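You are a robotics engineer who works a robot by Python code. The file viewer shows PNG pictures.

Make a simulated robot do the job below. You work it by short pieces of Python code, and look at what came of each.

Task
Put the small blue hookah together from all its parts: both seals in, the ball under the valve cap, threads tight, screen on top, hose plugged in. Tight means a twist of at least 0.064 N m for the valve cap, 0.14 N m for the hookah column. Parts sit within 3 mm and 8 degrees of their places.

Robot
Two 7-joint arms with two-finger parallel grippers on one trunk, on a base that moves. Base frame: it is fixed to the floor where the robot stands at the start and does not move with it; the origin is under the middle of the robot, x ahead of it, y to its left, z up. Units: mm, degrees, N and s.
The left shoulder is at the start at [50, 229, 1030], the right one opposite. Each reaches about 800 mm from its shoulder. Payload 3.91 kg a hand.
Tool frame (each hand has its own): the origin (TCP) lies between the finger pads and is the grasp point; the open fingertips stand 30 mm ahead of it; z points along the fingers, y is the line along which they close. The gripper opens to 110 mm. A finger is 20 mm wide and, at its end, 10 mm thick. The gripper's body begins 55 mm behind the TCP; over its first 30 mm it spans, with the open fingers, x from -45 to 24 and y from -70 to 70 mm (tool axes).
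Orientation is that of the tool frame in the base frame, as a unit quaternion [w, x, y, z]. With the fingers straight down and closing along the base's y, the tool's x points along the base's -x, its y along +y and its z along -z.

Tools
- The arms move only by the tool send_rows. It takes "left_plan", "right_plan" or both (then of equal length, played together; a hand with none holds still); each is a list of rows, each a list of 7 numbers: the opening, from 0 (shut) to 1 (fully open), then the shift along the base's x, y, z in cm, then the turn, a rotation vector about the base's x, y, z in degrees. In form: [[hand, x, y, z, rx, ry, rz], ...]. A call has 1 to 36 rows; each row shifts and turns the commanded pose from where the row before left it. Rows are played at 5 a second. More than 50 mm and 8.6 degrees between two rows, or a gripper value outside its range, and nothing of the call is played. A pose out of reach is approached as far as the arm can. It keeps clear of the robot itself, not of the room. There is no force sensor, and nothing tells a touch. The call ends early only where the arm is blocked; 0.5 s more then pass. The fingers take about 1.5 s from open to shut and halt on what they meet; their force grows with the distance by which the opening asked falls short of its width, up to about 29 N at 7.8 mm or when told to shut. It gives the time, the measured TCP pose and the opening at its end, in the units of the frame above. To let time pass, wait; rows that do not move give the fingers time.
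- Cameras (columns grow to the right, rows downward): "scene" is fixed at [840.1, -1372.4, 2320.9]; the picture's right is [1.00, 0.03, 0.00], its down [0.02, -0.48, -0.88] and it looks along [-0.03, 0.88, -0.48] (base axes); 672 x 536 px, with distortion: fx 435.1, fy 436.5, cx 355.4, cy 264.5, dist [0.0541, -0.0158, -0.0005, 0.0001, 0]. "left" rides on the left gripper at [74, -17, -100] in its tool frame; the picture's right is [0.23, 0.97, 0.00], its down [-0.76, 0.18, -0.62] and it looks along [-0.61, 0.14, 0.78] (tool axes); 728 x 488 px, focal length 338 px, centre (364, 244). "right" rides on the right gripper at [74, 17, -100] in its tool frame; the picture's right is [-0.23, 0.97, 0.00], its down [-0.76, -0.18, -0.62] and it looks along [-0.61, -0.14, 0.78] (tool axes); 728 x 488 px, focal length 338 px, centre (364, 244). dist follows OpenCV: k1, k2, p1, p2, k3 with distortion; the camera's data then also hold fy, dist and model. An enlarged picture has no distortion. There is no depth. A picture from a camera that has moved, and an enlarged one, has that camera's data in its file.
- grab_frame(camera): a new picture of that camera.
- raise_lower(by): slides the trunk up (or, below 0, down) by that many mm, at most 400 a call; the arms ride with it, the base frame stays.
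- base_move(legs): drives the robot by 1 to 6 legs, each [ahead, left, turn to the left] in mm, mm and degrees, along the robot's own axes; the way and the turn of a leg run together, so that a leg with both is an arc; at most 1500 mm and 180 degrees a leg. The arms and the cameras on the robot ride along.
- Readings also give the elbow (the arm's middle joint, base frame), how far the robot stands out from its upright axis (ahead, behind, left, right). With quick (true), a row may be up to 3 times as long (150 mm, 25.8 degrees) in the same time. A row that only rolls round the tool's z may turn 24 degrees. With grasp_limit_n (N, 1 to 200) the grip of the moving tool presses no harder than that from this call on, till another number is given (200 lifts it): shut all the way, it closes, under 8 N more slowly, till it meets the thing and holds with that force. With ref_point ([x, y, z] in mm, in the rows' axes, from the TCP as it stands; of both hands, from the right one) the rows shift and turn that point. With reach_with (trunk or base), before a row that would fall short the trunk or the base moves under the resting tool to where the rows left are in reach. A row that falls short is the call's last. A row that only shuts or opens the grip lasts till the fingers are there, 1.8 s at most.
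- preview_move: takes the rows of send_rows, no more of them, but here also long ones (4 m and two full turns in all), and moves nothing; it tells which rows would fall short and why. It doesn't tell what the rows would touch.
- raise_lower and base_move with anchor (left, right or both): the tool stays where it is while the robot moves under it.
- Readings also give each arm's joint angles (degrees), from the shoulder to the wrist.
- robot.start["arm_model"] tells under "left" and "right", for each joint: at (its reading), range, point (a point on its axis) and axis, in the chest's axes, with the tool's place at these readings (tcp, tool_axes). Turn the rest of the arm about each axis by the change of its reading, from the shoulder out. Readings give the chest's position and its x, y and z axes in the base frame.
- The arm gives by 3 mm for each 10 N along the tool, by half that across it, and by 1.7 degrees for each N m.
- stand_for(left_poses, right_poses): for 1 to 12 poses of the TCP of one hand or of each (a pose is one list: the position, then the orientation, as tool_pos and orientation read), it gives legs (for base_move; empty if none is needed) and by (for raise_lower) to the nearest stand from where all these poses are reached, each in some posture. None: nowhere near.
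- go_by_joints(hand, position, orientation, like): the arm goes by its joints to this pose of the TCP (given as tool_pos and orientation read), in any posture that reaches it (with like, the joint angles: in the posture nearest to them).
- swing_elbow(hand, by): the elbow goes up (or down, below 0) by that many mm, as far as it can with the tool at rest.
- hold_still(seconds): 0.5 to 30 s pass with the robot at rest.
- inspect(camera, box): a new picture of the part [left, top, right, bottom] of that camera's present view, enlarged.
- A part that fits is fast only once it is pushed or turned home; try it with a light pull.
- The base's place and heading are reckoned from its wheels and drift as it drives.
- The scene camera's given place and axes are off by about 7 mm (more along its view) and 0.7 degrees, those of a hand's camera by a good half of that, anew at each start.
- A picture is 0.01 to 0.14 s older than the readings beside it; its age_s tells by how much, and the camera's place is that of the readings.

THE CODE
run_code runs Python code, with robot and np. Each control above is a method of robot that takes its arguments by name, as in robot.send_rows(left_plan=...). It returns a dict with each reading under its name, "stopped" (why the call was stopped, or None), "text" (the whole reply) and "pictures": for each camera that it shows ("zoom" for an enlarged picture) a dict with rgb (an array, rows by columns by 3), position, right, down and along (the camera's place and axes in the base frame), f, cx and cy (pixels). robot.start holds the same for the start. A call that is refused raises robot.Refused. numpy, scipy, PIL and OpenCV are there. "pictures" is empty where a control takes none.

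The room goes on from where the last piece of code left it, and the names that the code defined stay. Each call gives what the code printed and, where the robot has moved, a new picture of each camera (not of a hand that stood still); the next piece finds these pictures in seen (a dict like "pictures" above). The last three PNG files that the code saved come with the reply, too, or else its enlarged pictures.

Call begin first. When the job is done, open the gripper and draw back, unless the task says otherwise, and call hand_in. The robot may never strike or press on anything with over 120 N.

Request:
begin()

```text
The code runs in /workdir/runs/start0.
t: 0.0
left_tool_pos: [357.7, 299.7, 1166.9]
left_orientation: [0.001, 0.0, 1.0, 0.0]
left_grip_width: 110.1
left_joint angles: [-9.0, 137.7, 38.1, 91.5, 139.9, -105.5, 29.4]
left_elbow: [102.0, 426.9, 1262.5]
right_tool_pos: [416.4, 19.1, 1103.9]
right_orientation: [0.0, 0.001, 1.0, 0.0]
right_grip_width: 109.7
right_joint angles: [113.6, 5.0, -71.6, 72.9, -71.5, 115.2, -104.1]
right_elbow: [331.3, -233.7, 1158.4]
trunk travel left (down, up): [-250.0, 253.0]
robot x, y, heading: [0.4, -1.2, -0.5]
stands out: [461.0, 295.0, 503.0, 305.0]
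chest position: [0.3, 0.1, 1031.5]
chest axes: [[1.0, 0.0, 0.0], [0.0, 1.0, 0.0], [0.0, 0.0, 1.0]]
at 0 s; pictures: scene, right, left
```

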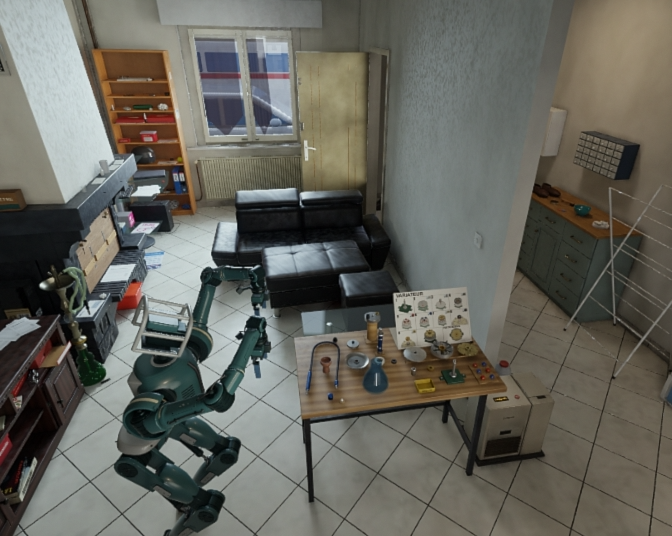

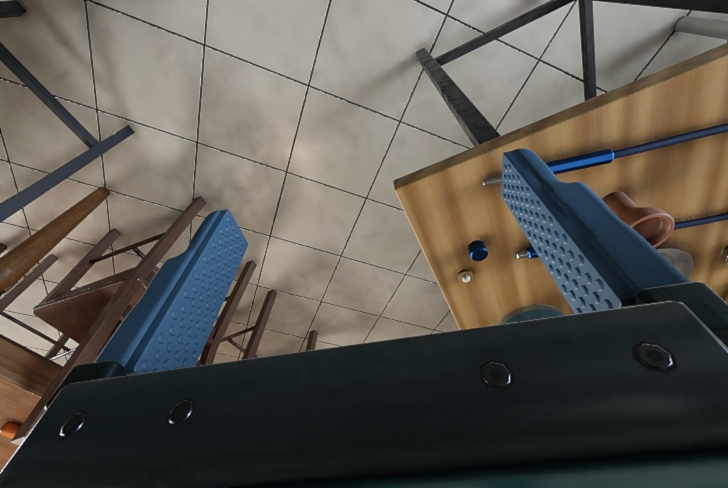

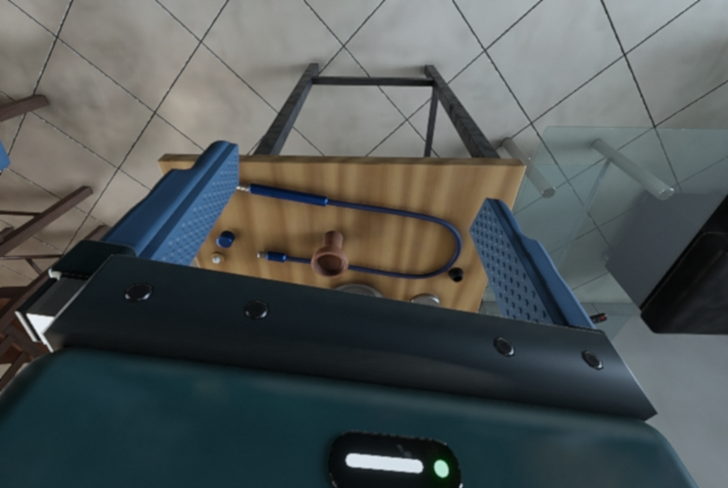

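```python
print(robot.start.keys())
print(robot.start['text'])
print(robot.start['arm_model'])
for k,v in robot.start['pictures'].items():
    print(k,{a:b for a,b in v.items() if a!='rgb'})
r=robot.inspect(camera='scene',box=[290,280,510,430])
r=robot.inspect(camera='scene',box=[295,320,405,410])
r=robot.inspect(camera='scene',box=[385,280,505,400])
```

```text
dict_keys(['stopped', 'text', 't', 'left_tool_pos', 'left_orientation', 'left_grip_width', 'left_joint angles', 'left_elbow', 'right_tool_pos', 'right_orientation', 'right_grip_width', 'right_joint angles', 'right_elbow', 'trunk travel left (down, up)', 'robot x, y, heading', 'stands out', 'chest position', 'chest axes', 'pictures', 'arm_model'])
t: 0.0
left_tool_pos: [357.7, 299.7, 1166.9]
left_orientation: [0.001, 0.0, 1.0, 0.0]
left_grip_width: 110.1
left_joint angles: [-9.0, 137.7, 38.1, 91.5, 139.9, -105.5, 29.4]
left_elbow: [102.0, 426.9, 1262.5]
right_tool_pos: [416.4, 19.1, 1103.9]
right_orientation: [0.0, 0.001, 1.0, 0.0]
right_grip_width: 109.7
right_joint angles: [113.6, 5.0, -71.6, 72.9, -71.5, 115.2, -104.1]
right_elbow: [331.3, -233.7, 1158.4]
trunk travel left (down, up): [-250.0, 253.0]
robot x, y, heading: [0.4, -1.2, -0.5]
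stands out: [461.0, 295.0, 503.0, 305.0]
chest position: [0.3, 0.1, 1031.5]
chest axes: [[1.0, 0.0, 0.0], [0.0, 1.0, 0.0], [0.0, 0.0, 1.0]]
{'left': {'at': [-8.99, 137.69, 38.07, 91.47, 139.91, -105.5, 29.42], 'range': [[-66.0, 170.0], [-23.0, 147.0], [-147.0, 147.0], [2.0, 144.0], [-164.0, 164.0], [-115.0, 115.0], [-172.0, 172.0]], 'point': [[50.0, 164.6, 0.0], [50.0, 229.0, 0.0], [60.7, 291.6, 67.9], [102.7, 428.5, 232.2], [186.0, 396.3, 272.7], [357.2, 299.8, 327.4], [357.2, 299.8, 272.4]], 'axis': [[0.0, -1.0, 0.0], [0.9877, 0.0, -0.1562], [-0.1156, -0.6731, -0.7305], [0.5263, 0.5822, -0.6197], [-0.8392, 0.4732, -0.2681], [-0.491, -0.8712, -0.0008], [-0.0012, -0.0002, 1.0]], 'slides': [False, False, False, False, False, False, False], 'tcp': [357.4, 299.9, 137.4], 'tool_axes': [[-1.0, -0.0003, -0.0012], [-0.0003, 1.0, 0.0002], [0.0012, 0.0002, -1.0]]}, 'right': {'at': [113.62, 5.04, -71.65, 72.86, -71.54, 115.16, -104.14], 'range': [[-66.0, 170.0], [-23.0, 147.0], [-147.0, 147.0], [2.0, 144.0], [-164.0, 164.0], [-115.0, 115.0], [-172.0, 172.0]], 'point': [[50.0, -164.6, 0.0], [50.0, -229.0, 0.0], [134.9, -237.2, 37.1], [331.9, -237.3, 130.2], [370.9, -160.4, 176.7], [416.1, 18.7, 263.5], [416.1, 18.7, 208.5]], 'axis': [[0.0, -1.0, 0.0], [0.4007, 0.0, -0.9162], [0.9126, -0.0879, 0.3992], [-0.4057, -0.3136, 0.8585], [0.2215, 0.8776, 0.4252], [-0.9696, 0.2446, 0.0001], [0.0, 0.0001, -1.0]], 'slides': [False, False, False, False, False, False, False], 'tcp': [416.1, 18.7, 73.5], 'tool_axes': [[-1.0, 0.0003, 0.0], [0.0003, 1.0, 0.0001], [0.0, 0.0001, -1.0]]}}
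scene {'position': array([  840.1, -1372.4,  2320.9]), 'right': array([0.9994, 0.034 , 0.    ]), 'down': array([ 0.0162, -0.4759, -0.8794]), 'along': array([-0.0299,  0.8789, -0.4761]), 'f': 435.1, 'cx': 355.4, 'cy': 264.5, 'fy': 436.5, 'dist': array([ 0.0541, -0.0158, -0.0005,  0.0001,  0.    ]), 'model': 'radial', 'age_s': 0.103}
right {'position': array([ 342.7,   36.6, 1202.5]), 'right': array([0.2273, 0.9739, 0.    ]), 'down': array([ 0.7611, -0.1776,  0.6239]), 'along': array([ 0.6075, -0.1418, -0.7816]), 'f': 337.9, 'cx': 364.0, 'cy': 244.0, 'age_s': 0.098}
left {'position': array([ 284.4,  281.2, 1266.1]), 'right': array([-2.269e-01,  9.739e-01,  4.000e-04]), 'down': array([0.7603, 0.1769, 0.625 ]), 'along': array([ 0.6086,  0.1421, -0.7807]), 'f': 337.9, 'cx': 364.0, 'cy': 244.0, 'age_s': 0.092}
at 0 s; pictures: 002_zoom.png, 003_zoom.png, 004_zoom.png
```

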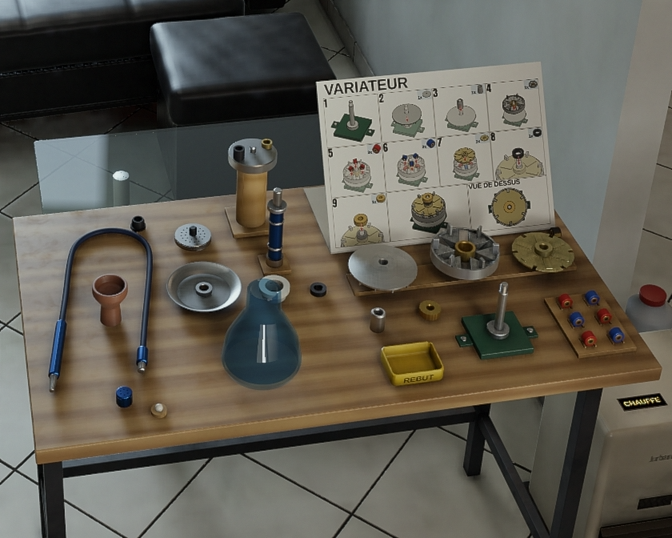

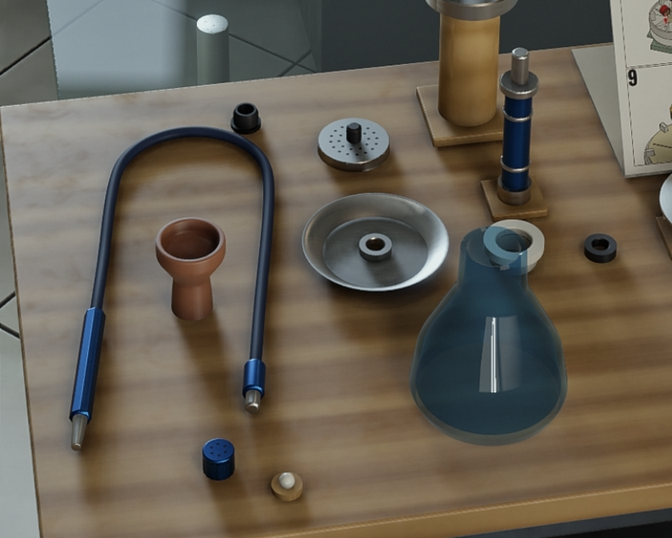

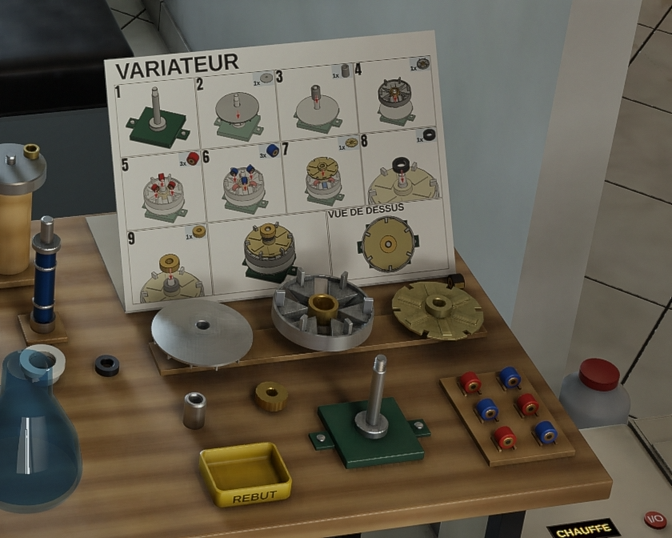

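```python
r=robot.inspect(camera='scene',box=[345,315,405,365])
r=robot.inspect(camera='scene',box=[345,345,405,395])
r=robot.inspect(camera='scene',box=[300,335,360,410])
```

```text
at 0 s; pictures: 005_zoom.png, 006_zoom.png, 007_zoom.png
```

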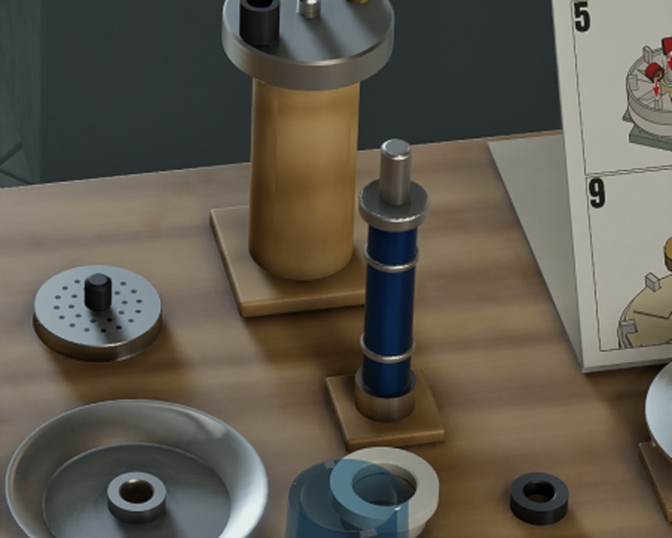

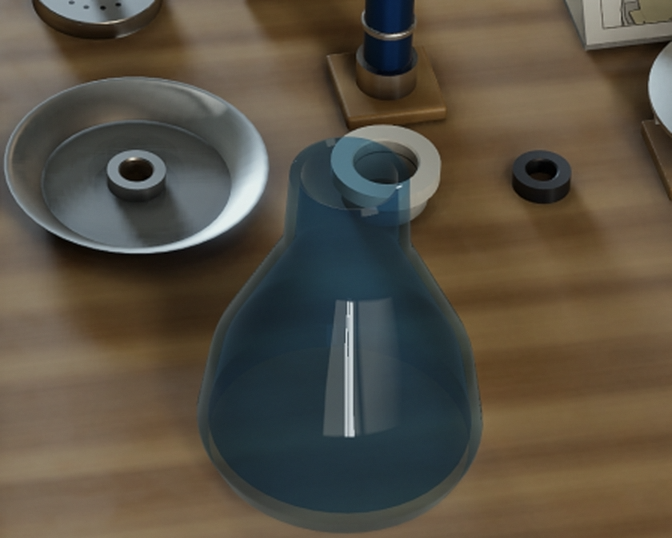

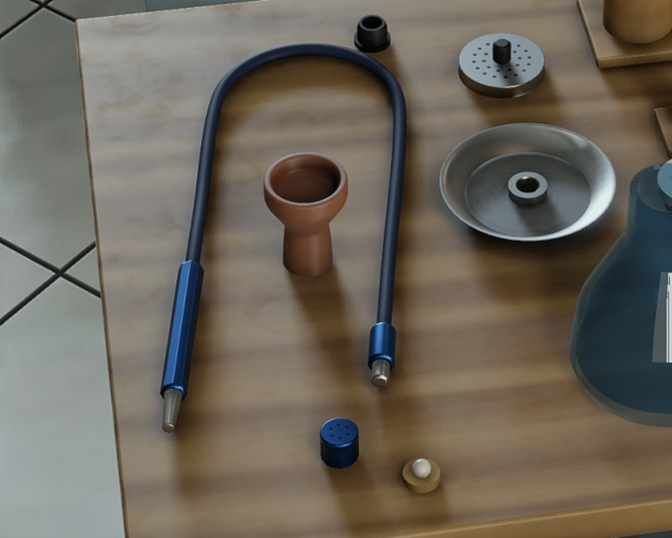

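```python
import cv2, time
from scipy.spatial.transform import Rotation as Rot
from PIL import Image
np.set_printoptions(precision=2,suppress=True)
def ray(c,u,v):
    if 'dist' in c and c.get('dist') is not None and np.any(np.array(c['dist'])!=0):
        K=np.array([[c['f'],0,c['cx']],[0,c.get('fy',c['f']),c['cy']],[0,0,1.]])
        p=cv2.undistortPoints(np.array([[[u,v]]],float),K,np.array(c['dist']))[0,0]
    else:
        p=[(u-c['cx'])/c['f'],(v-c['cy'])/c.get('fy',c['f'])]
    d=np.array(c['along'])+p[0]*np.array(c['right'])+p[1]*np.array(c['down'])
    return np.array(c['position'],float),d/np.linalg.norm(d)
def tri(*obs):
    A=np.zeros((3,3));b=np.zeros(3);R=[]
    for c,u,v in obs:
        o,d=ray(c,u,v);M=np.eye(3)-np.outer(d,d);A+=M;b+=M@o;R.append((o,M))
    p=np.linalg.solve(A,b)
    return p,[round(float(np.linalg.norm(M@(p-o))),2) for o,M in R]
def onz(c,u,v,z):
    o,d=ray(c,u,v);return o+d*(z-o[2])/d[2]
def proj(c,p):
    q=np.array(p,float)-c['position']
    x,y,z=q@c['right'],q@c['down'],q@c['along']
    x/=z;y/=z
    if 'dist' in c and c.get('dist') is not None:
        k1,k2,p1,p2,k3=c['dist'];r2=x*x+y*y;s=1+k1*r2+k2*r2*r2+k3*r2**3
        x,y=x*s+2*p1*x*y+p2*(r2+2*x*x),y*s+p1*(r2+2*y*y)+2*p2*x*y
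    return np.array([c['cx']+c['f']*x,c['cy']+c.get('fy',c['f'])*y])
S0=robot.start['pictures']['scene'];L0=robot.start['pictures']['left'];R0=robot.start['pictures']['right']
print(tri((S0,301.5,416.5),(L0,159,156),(R0,394,181)))
print(tri((S0,294.5,338),(L0,526,164)))
print('cap',tri((S0,330.3,396),(L0,226,239),(R0,478,251)))
print('ball',tri((S0,342,401),(L0,217,258),(R0,465,276)))
print('grom',tri((S0,335,339.3),(L0,456,274)))
print({a:b for a,b in r['pictures']['zoom'].items() if a!='rgb'}, r['pictures']['zoom']['rgb'].shape)
```

```text
(array([558.83,  26.74, 789.93]), [9.36, 5.18, 6.23])
(array([438.19, 556.04, 810.14]), [4.06, 4.06])
cap (array([679.02, 127.81, 817.97]), [9.25, 6.66, 10.3])
ball (array([734.57, 108.22, 809.42]), [9.62, 6.7, 10.34])
grom (array([663.3 , 541.47, 816.47]), [2.03, 2.03])
{'position': array([  840.1, -1372.4,  2320.9]), 'right': array([1.  , 0.03, 0.  ]), 'down': array([ 0.02, -0.48, -0.88]), 'along': array([-0.03,  0.88, -0.48]), 'f': 3155.4, 'cx': 519.7, 'cy': -509.0, 'age_s': 0.103} (538, 672, 3)
at 0 s; pictures: none, as the robot has not moved
```

```python
for n,(u,v) in dict(FL=(301.5,416.5),BL=(294.5,338),FR=(506,389),BR=(471,338),vase=(375.5,385),cap=(330.3,397.5),ball=(342,401),grom=(335,340),bowl=(325.5,370),tray=(356.5,361.5),screen=(353,345),hub=(372,341),col=(380,352),white=(379.5,361),black=(394,361),plug=(336.5,386),mouth=(307.5,392)).items():
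    print(n,onz(S0,u,v,800))
for n,(u,v) in dict(legFL=(311,501),legFR=(470,474),legBR=(444,424),heater=(478,465),ott=(340,307)).items():
    print(n,onz(S0,u,v,0))
Image.fromarray(S0['rgb']).resize((1344,1072),Image.LANCZOS).save('s.png')
```

```text
FL [553.03  11.47 800.  ]
BL [433.6  563.78 800.  ]
FR [1505.93  214.67  800.  ]
BR [1418.24  598.94  800.  ]
vase [883.61 215.44 800.  ]
cap [671.44 127.53 800.  ]
ball [727.53 107.74 800.  ]
grom [661.15 553.25 800.  ]
bowl [631.27 311.78 800.  ]
tray [786.18 380.57 800.  ]
screen [762.81 513.33 800.  ]
hub [866.66 551.45 800.  ]
col [909.43 460.09 800.  ]
white [905.66 388.6  800.  ]
black [981.02 391.35 800.  ]
plug [695.06 202.33 800.  ]
mouth [560.15 158.91 800.  ]
legFL [541.2  151.35   0.  ]
legFR [1457.3   350.22    0.  ]
legBR [1359.13  710.5     0.  ]
heater [1517.3   412.27    0.  ]
ott [ 576.97 2062.88    0.  ]
at 0 s; pictures: s.png
```

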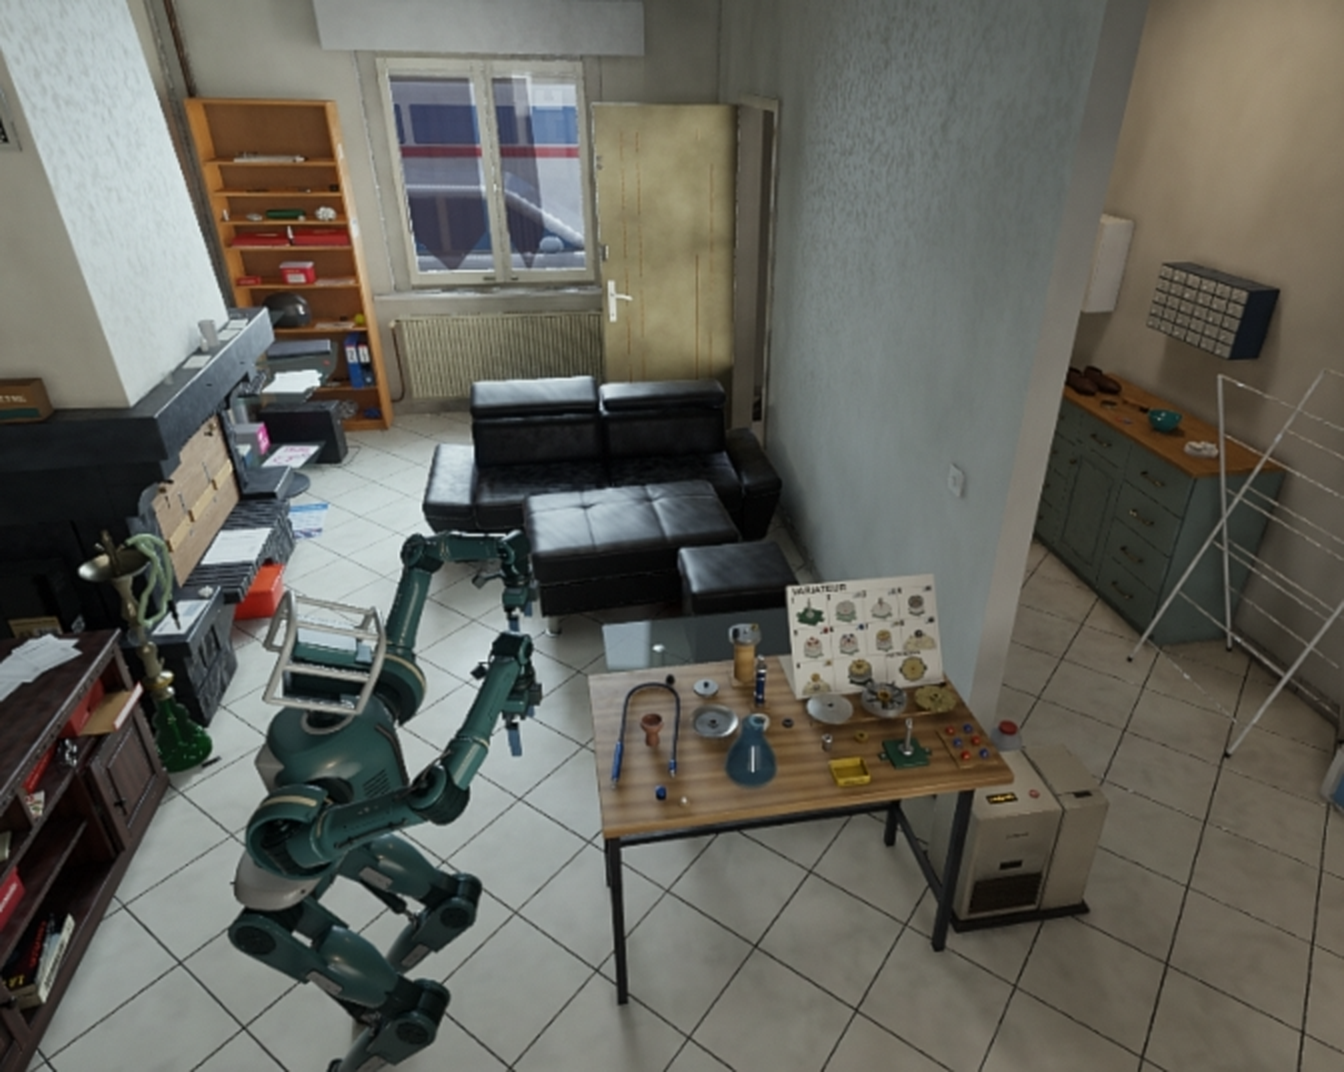

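```python
for (u,v) in [(131,129),(202,200),(250,262),(273,292),(313,332),(105,190),(422,52),(15,35)]:
    print((u,v),onz(R0,u,v,0))
for (u,v) in [(313,66),(430,68),(45,100),(90,190),(552,192),(668,192)]:
    print((u,v),onz(L0,u,v,0))
r=robot.inspect(camera='scene',box=[80,260,340,536])
r=robot.inspect(camera='scene',box=[280,320,540,530])
r=robot.inspect(camera='scene',box=[355,300,390,335])
```

```text
(131, 129) [ 574.67 -874.3     0.  ]
(202, 200) [ 899.35 -779.51    0.  ]
(250, 262) [1260.78 -734.41    0.  ]
(273, 292) [1478.27 -708.37    0.  ]
(313, 332) [1840.99 -614.15    0.  ]
(105, 190) [  767.92 -1136.71     0.  ]
(422, 52) [569.26 170.26   0.  ]
(15, 35) [  241.73 -1032.36     0.  ]
(313, 66) [560.81 169.33   0.  ]
(430, 68) [477.   556.11   0.  ]
(45, 100) [ 887.33 -749.54    0.  ]
(90, 190) [1248.93 -690.25    0.  ]
(552, 192) [ 812.06 1229.67    0.  ]
(668, 192) [ 699.62 1712.76    0.  ]
at 0 s; pictures: 008_zoom.png, 009_zoom.png, 010_zoom.png
```

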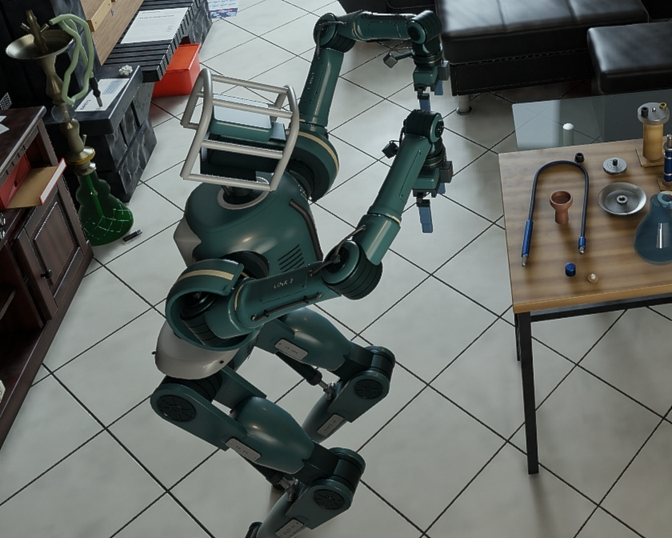

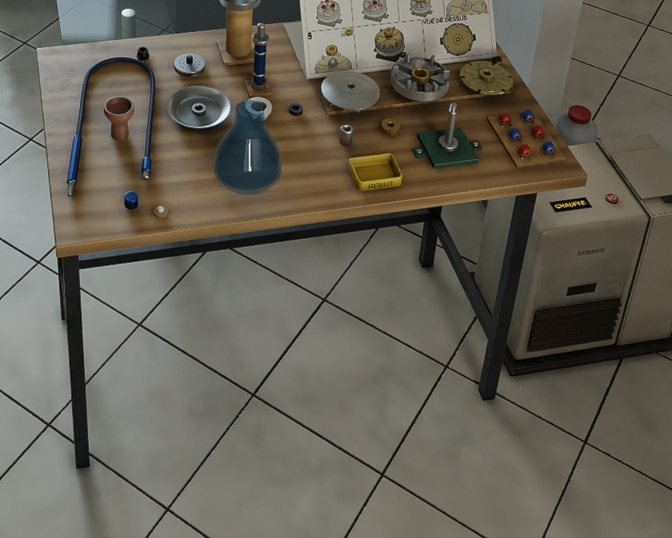

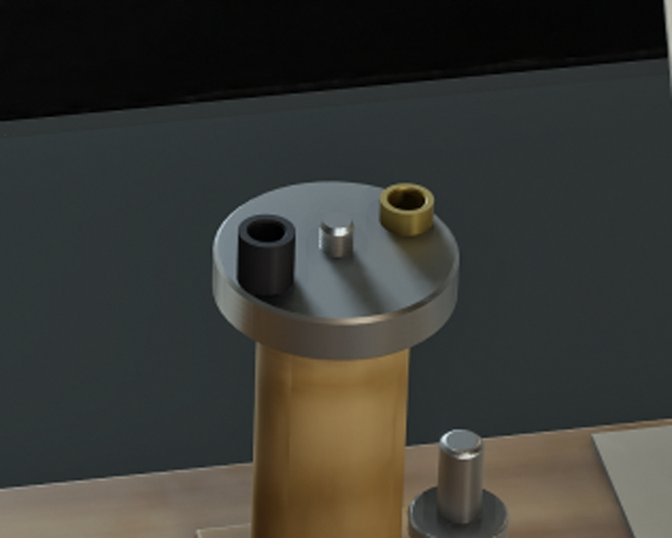

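```python
ST=dict(robot.start)
def upd(r):
    for k,v in r.items():
        if k not in('pictures','text'): ST[k]=v
    if r.get('stopped'): print('STOPPED:',r['stopped'])
    return r
def q2R(q): return Rot.from_quat([q[1],q[2],q[3],q[0]]).as_matrix()
def R2q(R):
    q=Rot.from_matrix(R).as_quat();return [float(q[3]),float(q[0]),float(q[1]),float(q[2])]
def pose(h): return np.array(ST[h+'_tool_pos'],float),q2R(ST[h+'_orientation'])
OPEN={'left':1.0,'right':1.0}
def rv(v): return Rot.from_rotvec(np.radians(np.array(v,float))).as_matrix()
def rvof(R): return np.degrees(Rot.from_matrix(R).as_rotvec())
def mkrows(h,dp,dr,step=35,ast=7,n=None,op=None):
    dp=np.array(dp,float);dr=np.array(dr,float)
    if n is None: n=max(1,int(np.ceil(max(np.linalg.norm(dp)/step,np.linalg.norm(dr)/ast))))
    o=OPEN[h] if op is None else op
    return [[float(o)]+[float(x) for x in dp/10/n]+[float(x) for x in dr/n] for i in range(n)]
def send(h,rows,**kw):
    r=None
    for i in range(0,len(rows),36):
        r=upd(robot.send_rows(**{h+'_plan':rows[i:i+36]},**kw))
        OPEN[h]=rows[i:i+36][-1][0]
        if r.get('stopped'): break
    return r
def rel(h,dp=(0,0,0),dr=(0,0,0),step=35,ast=7,n=None,op=None,**kw):
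    return send(h,mkrows(h,dp,dr,step,ast,n,op),**kw)
def delta(h,p,R):
    p0,R0_=pose(h)
    return (np.zeros(3) if p is None else np.array(p,float)-p0),(np.zeros(3) if R is None else rvof(R@R0_.T))
def goto(h,p=None,R=None,step=35,ast=7,op=None,**kw):
    dp,dr=delta(h,p,R)
    return rel(h,dp,dr,step,ast,op=op,**kw)
def prev(h,p=None,R=None):
    dp,dr=delta(h,p,R)
    r=robot.preview_move(**{h+'_plan':mkrows(h,dp,dr)[:36]});return r['text']
def show(h):
    p,R=pose(h);print(h,p,'z',R[:,2].round(3).tolist(),'y',R[:,1].round(3).tolist(),'w',ST[h+'_grip_width'],'J',ST[h+'_joint angles'],'elb',ST[h+'_elbow'])
def toolR(az,tilt):
    # fingers down, leaning forward (toward azimuth az) by tilt; camera on the near side
    return rv([0,0,az])@rv([0,-tilt,0])@np.diag([-1.,1,-1])
print(prev('right',[400,-150,1150],toolR(-50,20)))
```

```text
every row is in reach
at 0 s; pictures: scene
```

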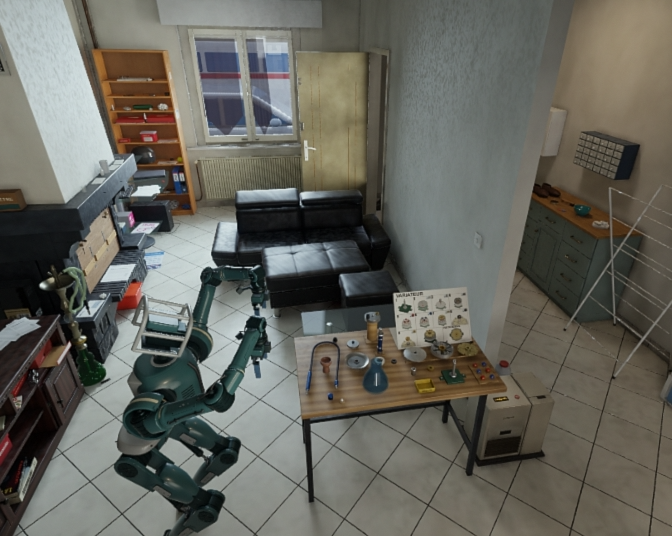

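```python
r=goto('right',[400,-150,1150],toolR(-50,25))
print(r['text']);show('right')
```

```text
t: 2.2
left_tool_pos: [357.8, 299.7, 1166.8]
left_orientation: [0.001, 0.0, 1.0, 0.0]
left_grip_width: 110.1
left_joint angles: [-9.0, 137.7, 38.1, 91.5, 139.9, -105.5, 29.4]
left_elbow: [102.0, 426.9, 1262.5]
right_tool_pos: [400.2, -148.2, 1149.6]
right_orientation: [0.196, 0.412, 0.885, -0.091]
right_grip_width: 109.7
right_joint angles: [147.9, 26.0, -108.0, 95.2, -62.4, 106.1, -71.2]
right_elbow: [208.7, -349.4, 1266.8]
right joints allow a turn about the tool's z of: [260.0, -100.0]
trunk travel left (down, up): [-250.0, 253.0]
robot x, y, heading: [0.4, -1.2, -0.5]
stands out: [465.0, 295.0, 503.0, 415.0]
chest position: [0.4, 0.1, 1031.8]
chest axes: [[1.0, 0.0, -0.0001], [0.0, 1.0, 0.0], [0.0001, 0.0, 1.0]]
right [ 400.2 -148.2 1149.6] z [0.272, -0.323, -0.907] y [0.765, 0.644, 0.0] w 109.7 J [147.9, 26.0, -108.0, 95.2, -62.4, 106.1, -71.2] elb [208.7, -349.4, 1266.8]
at 2 s; pictures: scene, right
```

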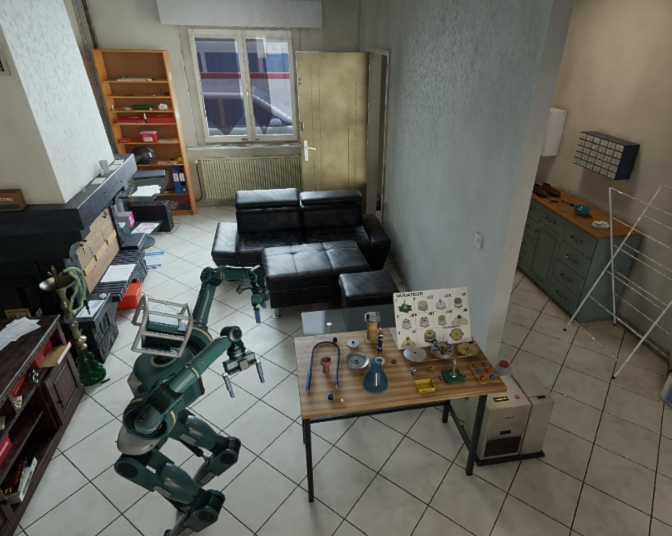

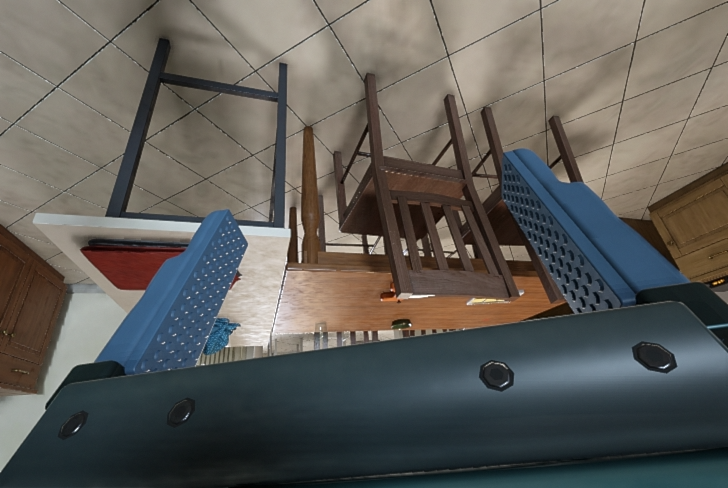

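```python
R1=seen['right']
for (u,v) in [(165,40),(283,64),(370,74),(449,96),(486,108),(555,117)]:
    print((u,v),onz(R1,u,v,0))
for z in (700,800,900):
    print(z,onz(R1,34,222,z),onz(R1,290,237,z))
for z in (850,950,1000):
    print(z,onz(R1,400,297,z),onz(R1,520,295,z))
```

```text
(165, 40) [ 180.94 -953.02    0.  ]
(283, 64) [ 567.73 -874.78    0.  ]
(370, 74) [ 890.49 -775.59    0.  ]
(449, 96) [1261.24 -725.96    0.  ]
(486, 108) [1468.66 -706.36    0.  ]
(555, 117) [1837.4  -605.39    0.  ]
700 [    1.81 -1062.36   700.  ] [ 618.24 -943.36  700.  ]
800 [  69.17 -864.    800.  ] [ 564.32 -768.41  800.  ]
900 [ 136.53 -665.64  900.  ] [ 510.41 -593.47  900.  ]
850 [1025.91 -983.41  850.  ] [1504.82 -858.76  850.  ]
950 [ 835.65 -724.04  950.  ] [1180.9  -634.18  950.  ]
1000 [ 740.52 -594.36 1000.  ] [1018.94 -521.89 1000.  ]
at 2 s; pictures: none, as the robot has not moved
```

```python
z=robot.inspect(camera='scene',box=[80,290,300,536])['pictures']['zoom']
def ony(c,u,v,y):
    o,d=ray(c,u,v);return o+d*(y-o[1])/d[1]
im=z['rgb'].copy()
for y,col in ((0,(255,255,0)),(-180,(255,0,0))):
    for x in range(-300,401,100):
        for zz in range(200,1301,100):
            p=proj(z,[x,y,zz]);cv2.circle(im,(int(p[0]),int(p[1])),2 if (x!=0 and zz!=800) else 3,col,-1)
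            if x==400: cv2.putText(im,str(zz),(int(p[0])+5,int(p[1])),0,0.4,col,1)
Image.fromarray(im).resize((im.shape[1]*2,im.shape[0]*2),Image.LANCZOS).save('a.png')
print(onz(S0,83,395,0),onz(S0,20,520,0),onz(S0,108,380,0))
```

```text
[-1177.6    900.63     0.  ] [-983.87   19.39    0.  ] [-1082.81  1051.36     0.  ]
at 2 s; pictures: a.png
```

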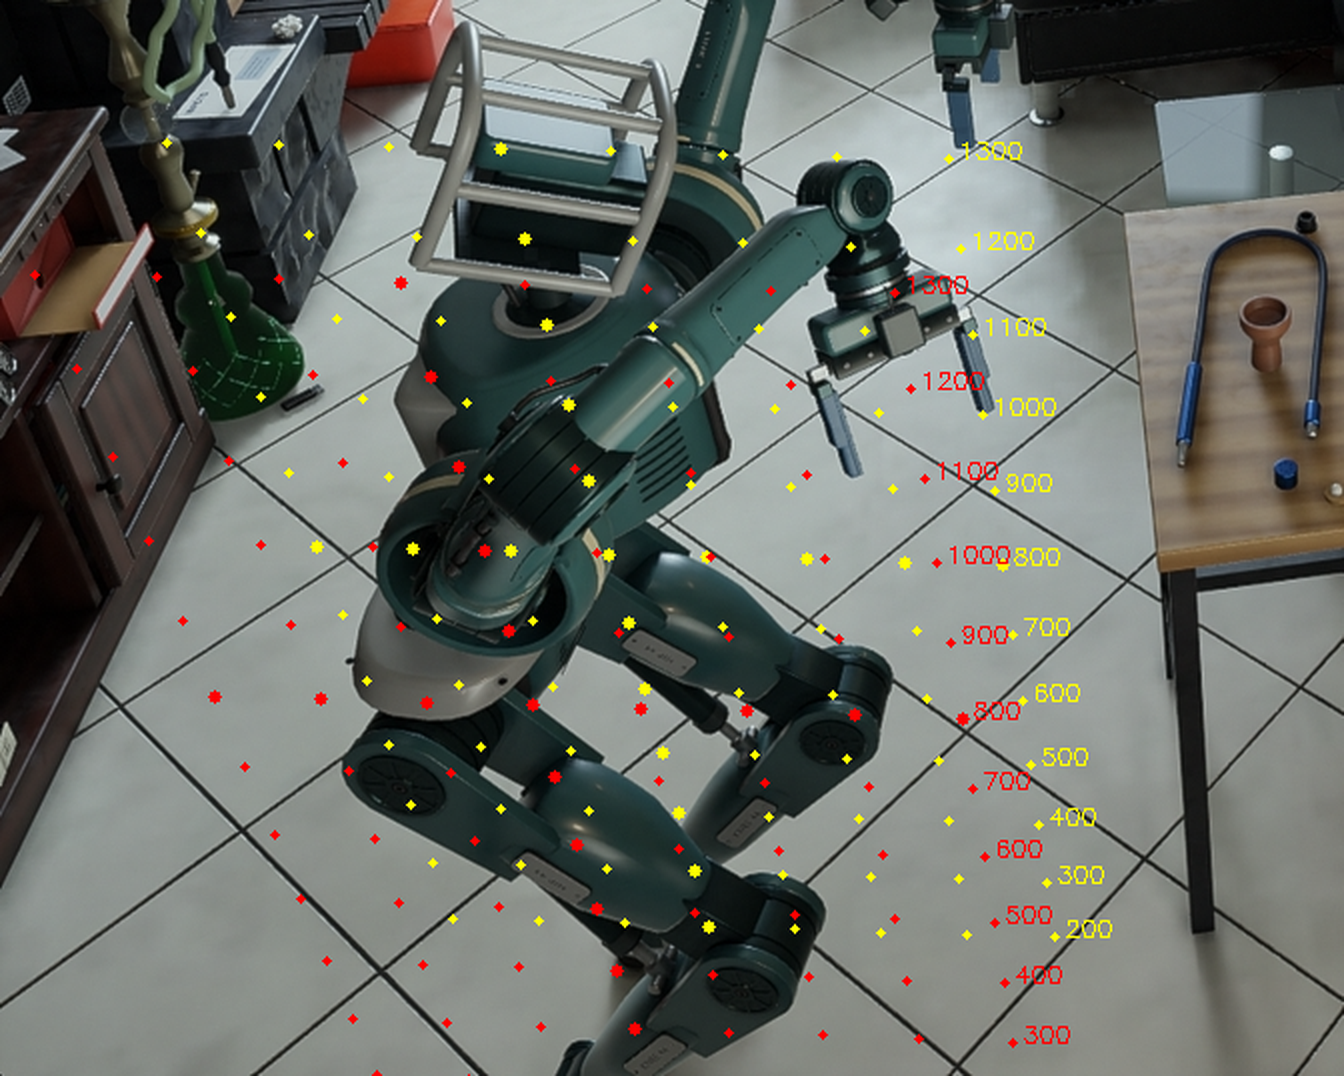

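```python
r=goto('right',[360,-230,1170],toolR(0,0));show('right')
r=upd(robot.base_move(legs=[[0,0,102.7],[-450,0,0]]))
print(r['text'])
```

```text
right [ 359.6 -230.4 1172.4] z [0.002, 0.002, -1.0] y [-0.002, 1.0, 0.002] w 109.7 J [146.7, 44.4, -103.9, 91.7, -47.8, 114.6, -128.2] elb [181.1, -432.8, 1223.7]
t: 11.2
left_tool_pos: [-266.5, -170.5, 1166.4]
left_orientation: [-0.001, 0.794, -0.608, -0.001]
left_grip_width: 110.1
left_joint angles: [-9.0, 137.7, 38.1, 91.4, 139.9, -105.5, 29.4]
left_elbow: [-322.3, -451.0, 1263.5]
right_tool_pos: [246.8, -28.5, 1170.2]
right_orientation: [-0.001, 0.794, -0.608, 0.0]
right_grip_width: 109.7
right_joint angles: [146.7, 44.4, -103.9, 91.8, -47.9, 114.6, -128.0]
right_elbow: [489.7, -147.3, 1221.6]
trunk travel left (down, up): [-250.0, 253.0]
robot x, y, heading: [119.0, -434.6, 105.3]
stands out: [407.0, 295.0, 503.0, 501.0]
chest position: [118.0, -436.1, 1030.9]
chest axes: [[-0.2623, 0.965, 0.0009], [-0.965, -0.2623, 0.0], [0.0002, -0.0009, 1.0]]
at 11 s; pictures: scene, right, left
```

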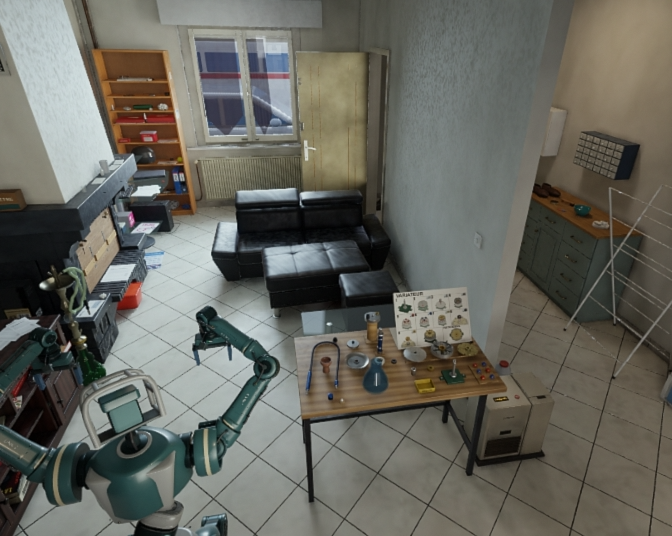

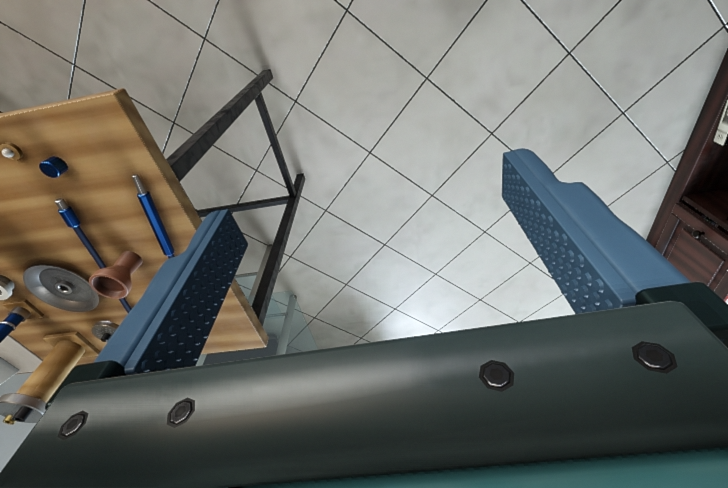

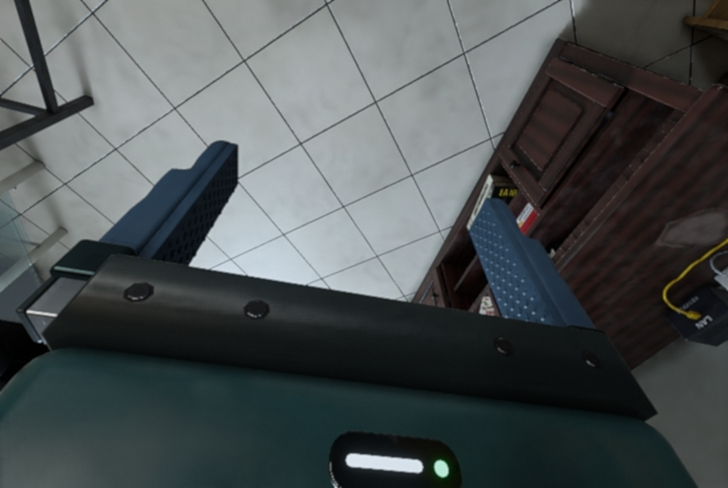

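```python
R2=seen['right']
print(onz(R2,125,89,800),onz(R2,267,343,800),onz(R2,266,74,0),onz(R2,299,177,0), onz(R2,2,115,800))
def basepose():
    x,y,h=ST['robot x, y, heading'];return np.array([x,y]),h
def drive_to(xy,hd):
    p,h=basepose();d=np.array(xy)-p;c,s=np.cos(np.radians(h)),np.sin(np.radians(h))
    return [float(c*d[0]+s*d[1]),float(-s*d[0]+c*d[1]),float(hd-h)]
```

```text
[556.2  25.4 800. ] [451.33 579.77 800.  ] [574.54 178.93   0.  ] [494.79 568.26   0.  ] [738.3  65.1 800. ]
at 11 s; pictures: none, as the robot has not moved
```

```python
leg=drive_to([119,-425],102);print(leg)
r=upd(robot.base_move(legs=[leg]));print(ST['robot x, y, heading'])
leg=drive_to([540,-316],102);print(leg)
r=upd(robot.base_move(legs=[leg]));print(ST['robot x, y, heading'])
leg=drive_to([955,-228],102);print(leg)
r=upd(robot.base_move(legs=[leg]));print(r['text'])
```

```text
[9.259751217194884, -2.5331812796675854, -3.299999999999997]
[121.1, -427.5, 101.9]
[22.724818576200107, -432.88918053085916, 0.09999999999999432]
[538.7, -313.5, 101.5]
[0.7866911472017932, -424.98861292632165, 0.5]
t: 20.7
left_tool_pos: [584.9, 57.8, 1166.7]
left_orientation: [0.0, 0.781, -0.625, 0.0]
left_grip_width: 110.1
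left_joint angles: [-9.0, 137.7, 38.1, 91.4, 139.9, -105.6, 29.4]
left_elbow: [516.1, -218.5, 1263.3]
right_tool_pos: [1102.5, 176.1, 1171.2]
right_orientation: [0.0, 0.78, -0.626, 0.001]
right_grip_width: 109.7
right_joint angles: [146.6, 44.4, -103.9, 91.7, -47.9, 114.6, -128.0]
right_elbow: [1333.4, 48.9, 1223.3]
trunk travel left (down, up): [-250.0, 253.0]
robot x, y, heading: [953.8, -223.7, 102.5]
stands out: [408.0, 295.0, 503.0, 500.0]
chest position: [954.9, -225.5, 1029.8]
chest axes: [[-0.2183, 0.9759, 0.0], [-0.9759, -0.2183, -0.0001], [-0.0001, 0.0, 1.0]]
at 21 s; pictures: scene, right, left
```

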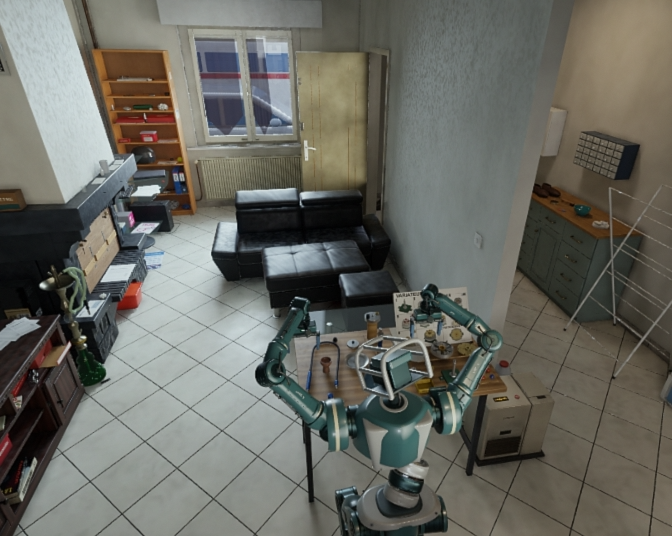

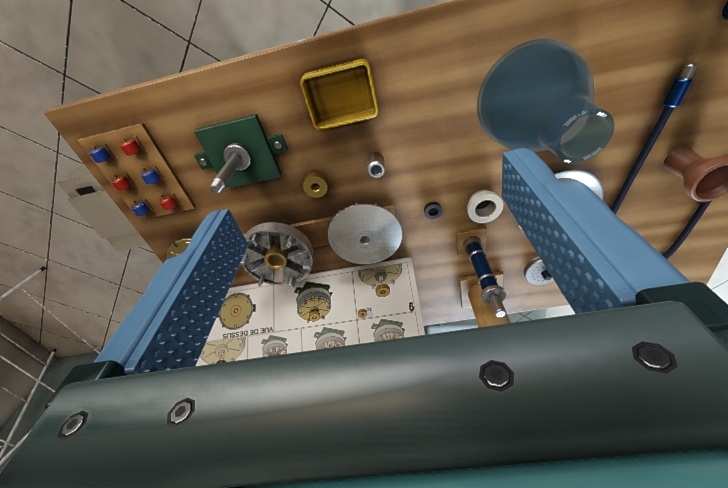

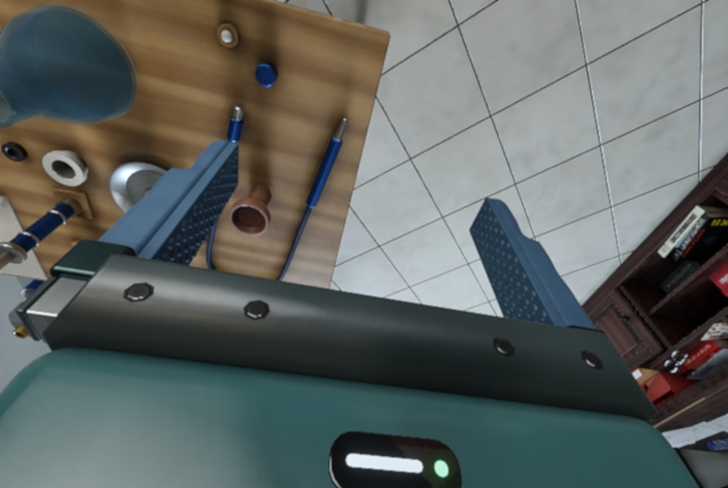

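```python
R3=seen['right'];L3=seen['left']
print('black',tri((R3,433,211),(L3,13,151)))
print('white',tri((R3,485,207),(L3,64,167)))
print('plug tip',tri((R3,692,67),(L3,239,109)))
for z in (790,800,810):
    a=onz(L3,390,33,z);b=onz(R3,45,112,z);c=onz(R3,430,6,z);print(a,b,c)
    p,h=basepose();n=np.array([-(b-a)[1],(b-a)[0]]);n/=np.linalg.norm(n);print((a[:2]-p)@n,np.degrees(np.arctan2(n[1],n[0])))
```

```text
black (array([991.44, 400.69, 797.55]), [7.31, 7.31])
white (array([914.74, 382.88, 814.64]), [7.43, 7.43])
plug tip (array([703.58, 188.8 , 812.67]), [5.42, 5.42])
[565.15  25.18 790.  ] [1543.43  245.27  790.  ] [1023.87  130.9   790.  ]
328.1132593329769 102.67949530525503
[566.27  24.41 800.  ] [1534.2   242.28  800.  ] [1025.47  130.29  800.  ]
327.1521052565235 102.6849435025689
[567.38  23.64 810.  ] [1524.97  239.28  810.  ] [1027.07  129.67  810.  ]
326.1914353616533 102.69050912149376
at 21 s; pictures: none, as the robot has not moved
```

```python
r=upd(robot.base_move(legs=[[105,0,0]]));print(r['text'])
```

```text
t: 22.2
left_tool_pos: [560.9, 160.4, 1167.7]
left_orientation: [0.0, 0.781, -0.625, 0.0]
left_grip_width: 110.1
left_joint angles: [-9.0, 137.7, 38.1, 91.4, 139.9, -105.6, 29.4]
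left_elbow: [488.9, -114.1, 1261.9]
right_tool_pos: [1077.3, 279.1, 1171.0]
right_orientation: [0.0, 0.78, -0.626, 0.001]
right_grip_width: 109.7
right_joint angles: [146.7, 44.4, -103.9, 91.7, -47.9, 114.7, -128.0]
right_elbow: [1310.0, 151.6, 1224.4]
trunk travel left (down, up): [-250.0, 253.0]
robot x, y, heading: [928.0, -121.2, 102.5]
stands out: [408.0, 295.0, 503.0, 500.0]
chest position: [929.9, -123.4, 1028.4]
chest axes: [[-0.2185, 0.9758, 0.0003], [-0.9758, -0.2185, 0.0], [0.0001, -0.0003, 1.0]]
at 22 s; pictures: scene, right, left
```

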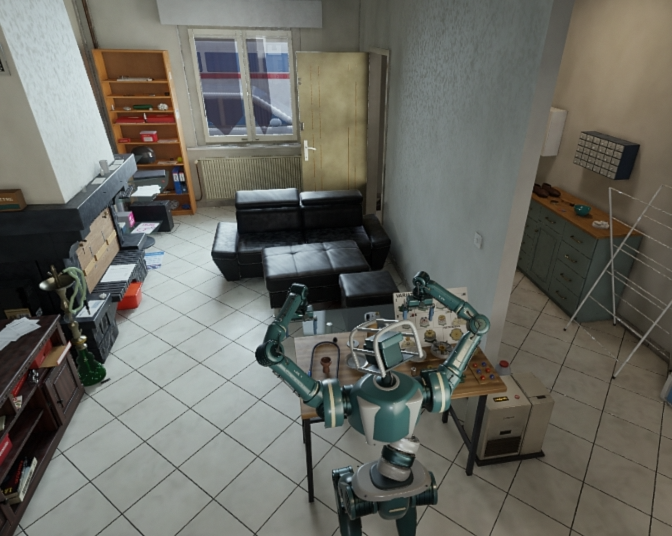

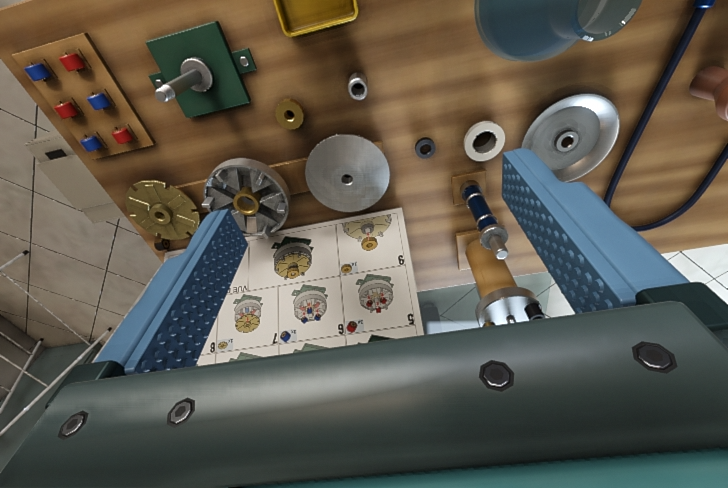

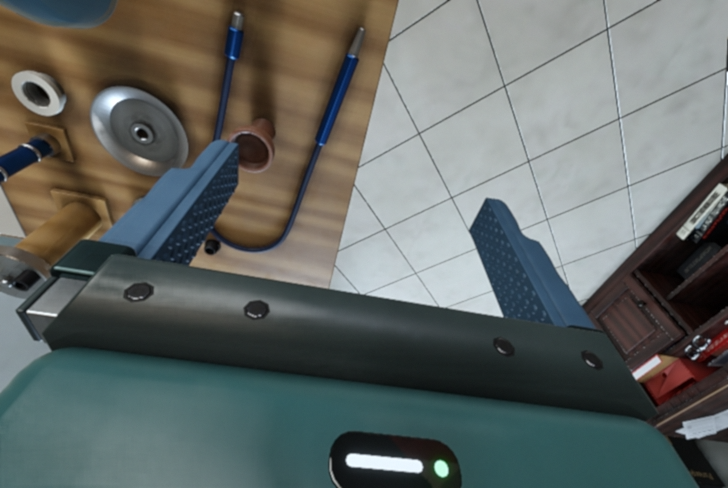

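```python
WO=np.array([928.,-121.,0]);WR=rv([0,0,102.5])
def toW(p): return WR.T@(np.array(p,float)-WO)
def toB(p): return WR@np.array(p,float)+WO
def pose(h): return toW(ST[h+'_tool_pos']),WR.T@q2R(ST[h+'_orientation'])
def mkrows(h,dp,dr,step=35,ast=7,n=None,op=None):
    dp=WR@np.array(dp,float);dr=WR@np.array(dr,float)
    if n is None: n=max(1,int(np.ceil(max(np.linalg.norm(dp)/step,np.linalg.norm(dr)/ast))))
    o=OPEN[h] if op is None else op
    return [[float(o)]+[float(x) for x in dp/10/n]+[float(x) for x in dr/n] for i in range(n)]
def show(h):
    p,R=pose(h);print(h,p,'z',R[:,2].round(3).tolist(),'y',R[:,1].round(3).tolist(),'w',ST[h+'_grip_width'],'J',ST[h+'_joint angles'],'elb',toW(ST[h+'_elbow']).round(),'chest z',ST['chest position'][2])
def camW(c):
    d=dict(c);d['position']=toW(c['position'])
    for k in('right','down','along'): d[k]=WR.T@np.array(c[k])
    return d
def camM(c): return np.stack([c['right'],c['down'],c['along']],1)
for h in('left','right'):
    r=robot.grab_frame(camera=h);print(r['text'][:1500]);upd(r)
    c=camW(r['pictures'][h]);p,R=pose(h)
    print(h,(R.T@(c['position']-p)).tolist(),(R.T@camM(c)).round(4).tolist(),c['f'],c['position'].tolist(),r['pictures'][h]['right'].tolist())
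    show(h)
```

```text
taken
left [72.5385296216417, -17.21777338479656, -99.70000000000002] [[0.2264, -0.7627, -0.6059], [0.9741, 0.1766, 0.1415], [-0.0009, -0.6222, 0.7829]] 337.9 [281.69527082741524, 280.0687315525764, 1267.3999999999999] [-0.9008, -0.4344, 0.0009]
left [ 354.18  297.49 1167.7 ] z [0.0, 0.0, -1.0] y [-0.003, 1.0, 0.0] w 110.1 J [-9.0, 137.7, 38.1, 91.4, 139.9, -105.6, 29.4] elb [ 102.  427. 1262.] chest z 1028.4
taken
right [72.80195525839345, 18.237405138776566, -98.70948467274562] [[-0.2273, -0.7609, -0.6077], [0.9738, -0.1792, -0.1398], [-0.0025, -0.6237, 0.7817]] 337.9 [285.6531943051074, -213.99930510001312, 1269.7999999999997] [-0.9999, 0.0111, 0.0009]
right [ 358.3  -232.36 1171.  ] z [-0.002, -0.001, -1.0] y [-0.0, 1.0, -0.001] w 109.7 J [146.7, 44.4, -103.9, 91.7, -47.9, 114.7, -128.0] elb [ 183. -432. 1224.] chest z 1028.4
at 22 s; pictures: none, as the robot has not moved
```

```python
r=upd(robot.raise_lower(by=120))
VIEWS=[]
def snap(h,store=True):
    r=robot.grab_frame(camera=h);c=camW(r['pictures'][h]);c['hand']=h;c['tool']=pose(h);c['J']=list(ST[h+'_joint angles']);c['w']=ST[h+'_grip_width']
    if store: VIEWS.append(c)
    return c
PR=[([380,-150,1150],0,0),([330,-60,1110],25,0),([420,-40,1130],40,-15),([480,-60,1120],0,-25),([400,-220,1110],30,10),([380,-20,1130],-30,0),([330,-100,1180],10,15),([450,-180,1130],70,-5)]
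for p,az,t in PR:
    txt=prev('right',p,toolR(az,t))
    if not txt.startswith('every'): print(p,txt);continue
    goto('right',p,toolR(az,t));robot.hold_still(seconds=0.5);upd(robot.hold_still(seconds=0.5));show('right');snap('right')
def mosaic(cs,name,cols=2,sc=1):
    ims=[c['rgb'] if isinstance(c,dict) else c for c in cs]
    H=max(i.shape[0] for i in ims);W=max(i.shape[1] for i in ims)
    rows=(len(ims)+cols-1)//cols;M=np.zeros((rows*H,cols*W,3),np.uint8)
    for k,i in enumerate(ims): M[k//cols*H:k//cols*H+i.shape[0],k%cols*W:k%cols*W+i.shape[1]]=i
    im=Image.fromarray(M)
    if sc!=1: im=im.resize((int(M.shape[1]*sc),int(M.shape[0]*sc)),Image.LANCZOS)
    im.save(name)
mosaic(VIEWS,'a.png',2,0.8)
```

```text
right [ 381.84 -151.13 1151.8 ] z [-0.002, -0.001, -1.0] y [-0.0, 1.0, -0.001] w 109.7 J [134.3, 39.3, -107.9, 107.8, -54.8, 91.6, -116.3] elb [ 236. -412. 1322.] chest z 1150.0
right [ 327.87  -60.09 1110.4 ] z [-0.006, -0.001, -1.0] y [-0.423, 0.906, 0.002] w 109.7 J [129.8, 26.9, -102.2, 115.1, -54.8, 82.4, -123.1] elb [ 270. -354. 1328.] chest z 1148.3
right [ 420.07  -39.66 1128.1 ] z [-0.191, -0.162, -0.968] y [-0.643, 0.766, -0.001] w 109.7 J [120.9, 11.4, -103.1, 79.8, -53.0, 103.0, -154.2] elb [ 313. -274. 1303.] chest z 1149.3
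right [ 480.4   -58.16 1122.3 ] z [-0.42, 0.006, -0.907] y [0.003, 1.0, 0.005] w 109.7 J [114.9, 8.1, -109.3, 55.8, -43.0, 109.3, -132.5] elb [ 336. -254. 1273.] chest z 1149.3
right [ 397.98 -219.24 1110.  ] z [0.149, 0.086, -0.985] y [-0.5, 0.866, -0.0] w 109.7 J [128.8, 56.8, -107.0, 116.9, -69.2, 86.4, -151.8] elb [ 199. -480. 1260.] chest z 1148.4
right [ 379.6   -21.26 1129.4 ] z [0.001, -0.002, -1.0] y [0.499, 0.867, -0.001] w 109.7 J [132.8, 16.6, -108.4, 98.8, -50.1, 81.6, -77.5] elb [ 277. -302. 1347.] chest z 1150.4
right [ 331.02 -101.76 1178.6 ] z [0.251, 0.044, -0.967] y [-0.169, 0.986, 0.001] w 109.7 J [140.2, 37.2, -98.7, 120.2, -58.6, 85.3, -109.2] elb [ 217. -401. 1346.] chest z 1150.1
[450, -180, 1130] right hand would fall short: row 9, 10 (row 9: joint 6, 7 at its end (1 is at the shoulder); short by 14.0 mm and 5.0 degrees; another posture of the arm reaches the last pose; with reach_with the robot looks for a place from which the rows are in reach)
at 42 s; pictures: scene, right, left, a.png
```

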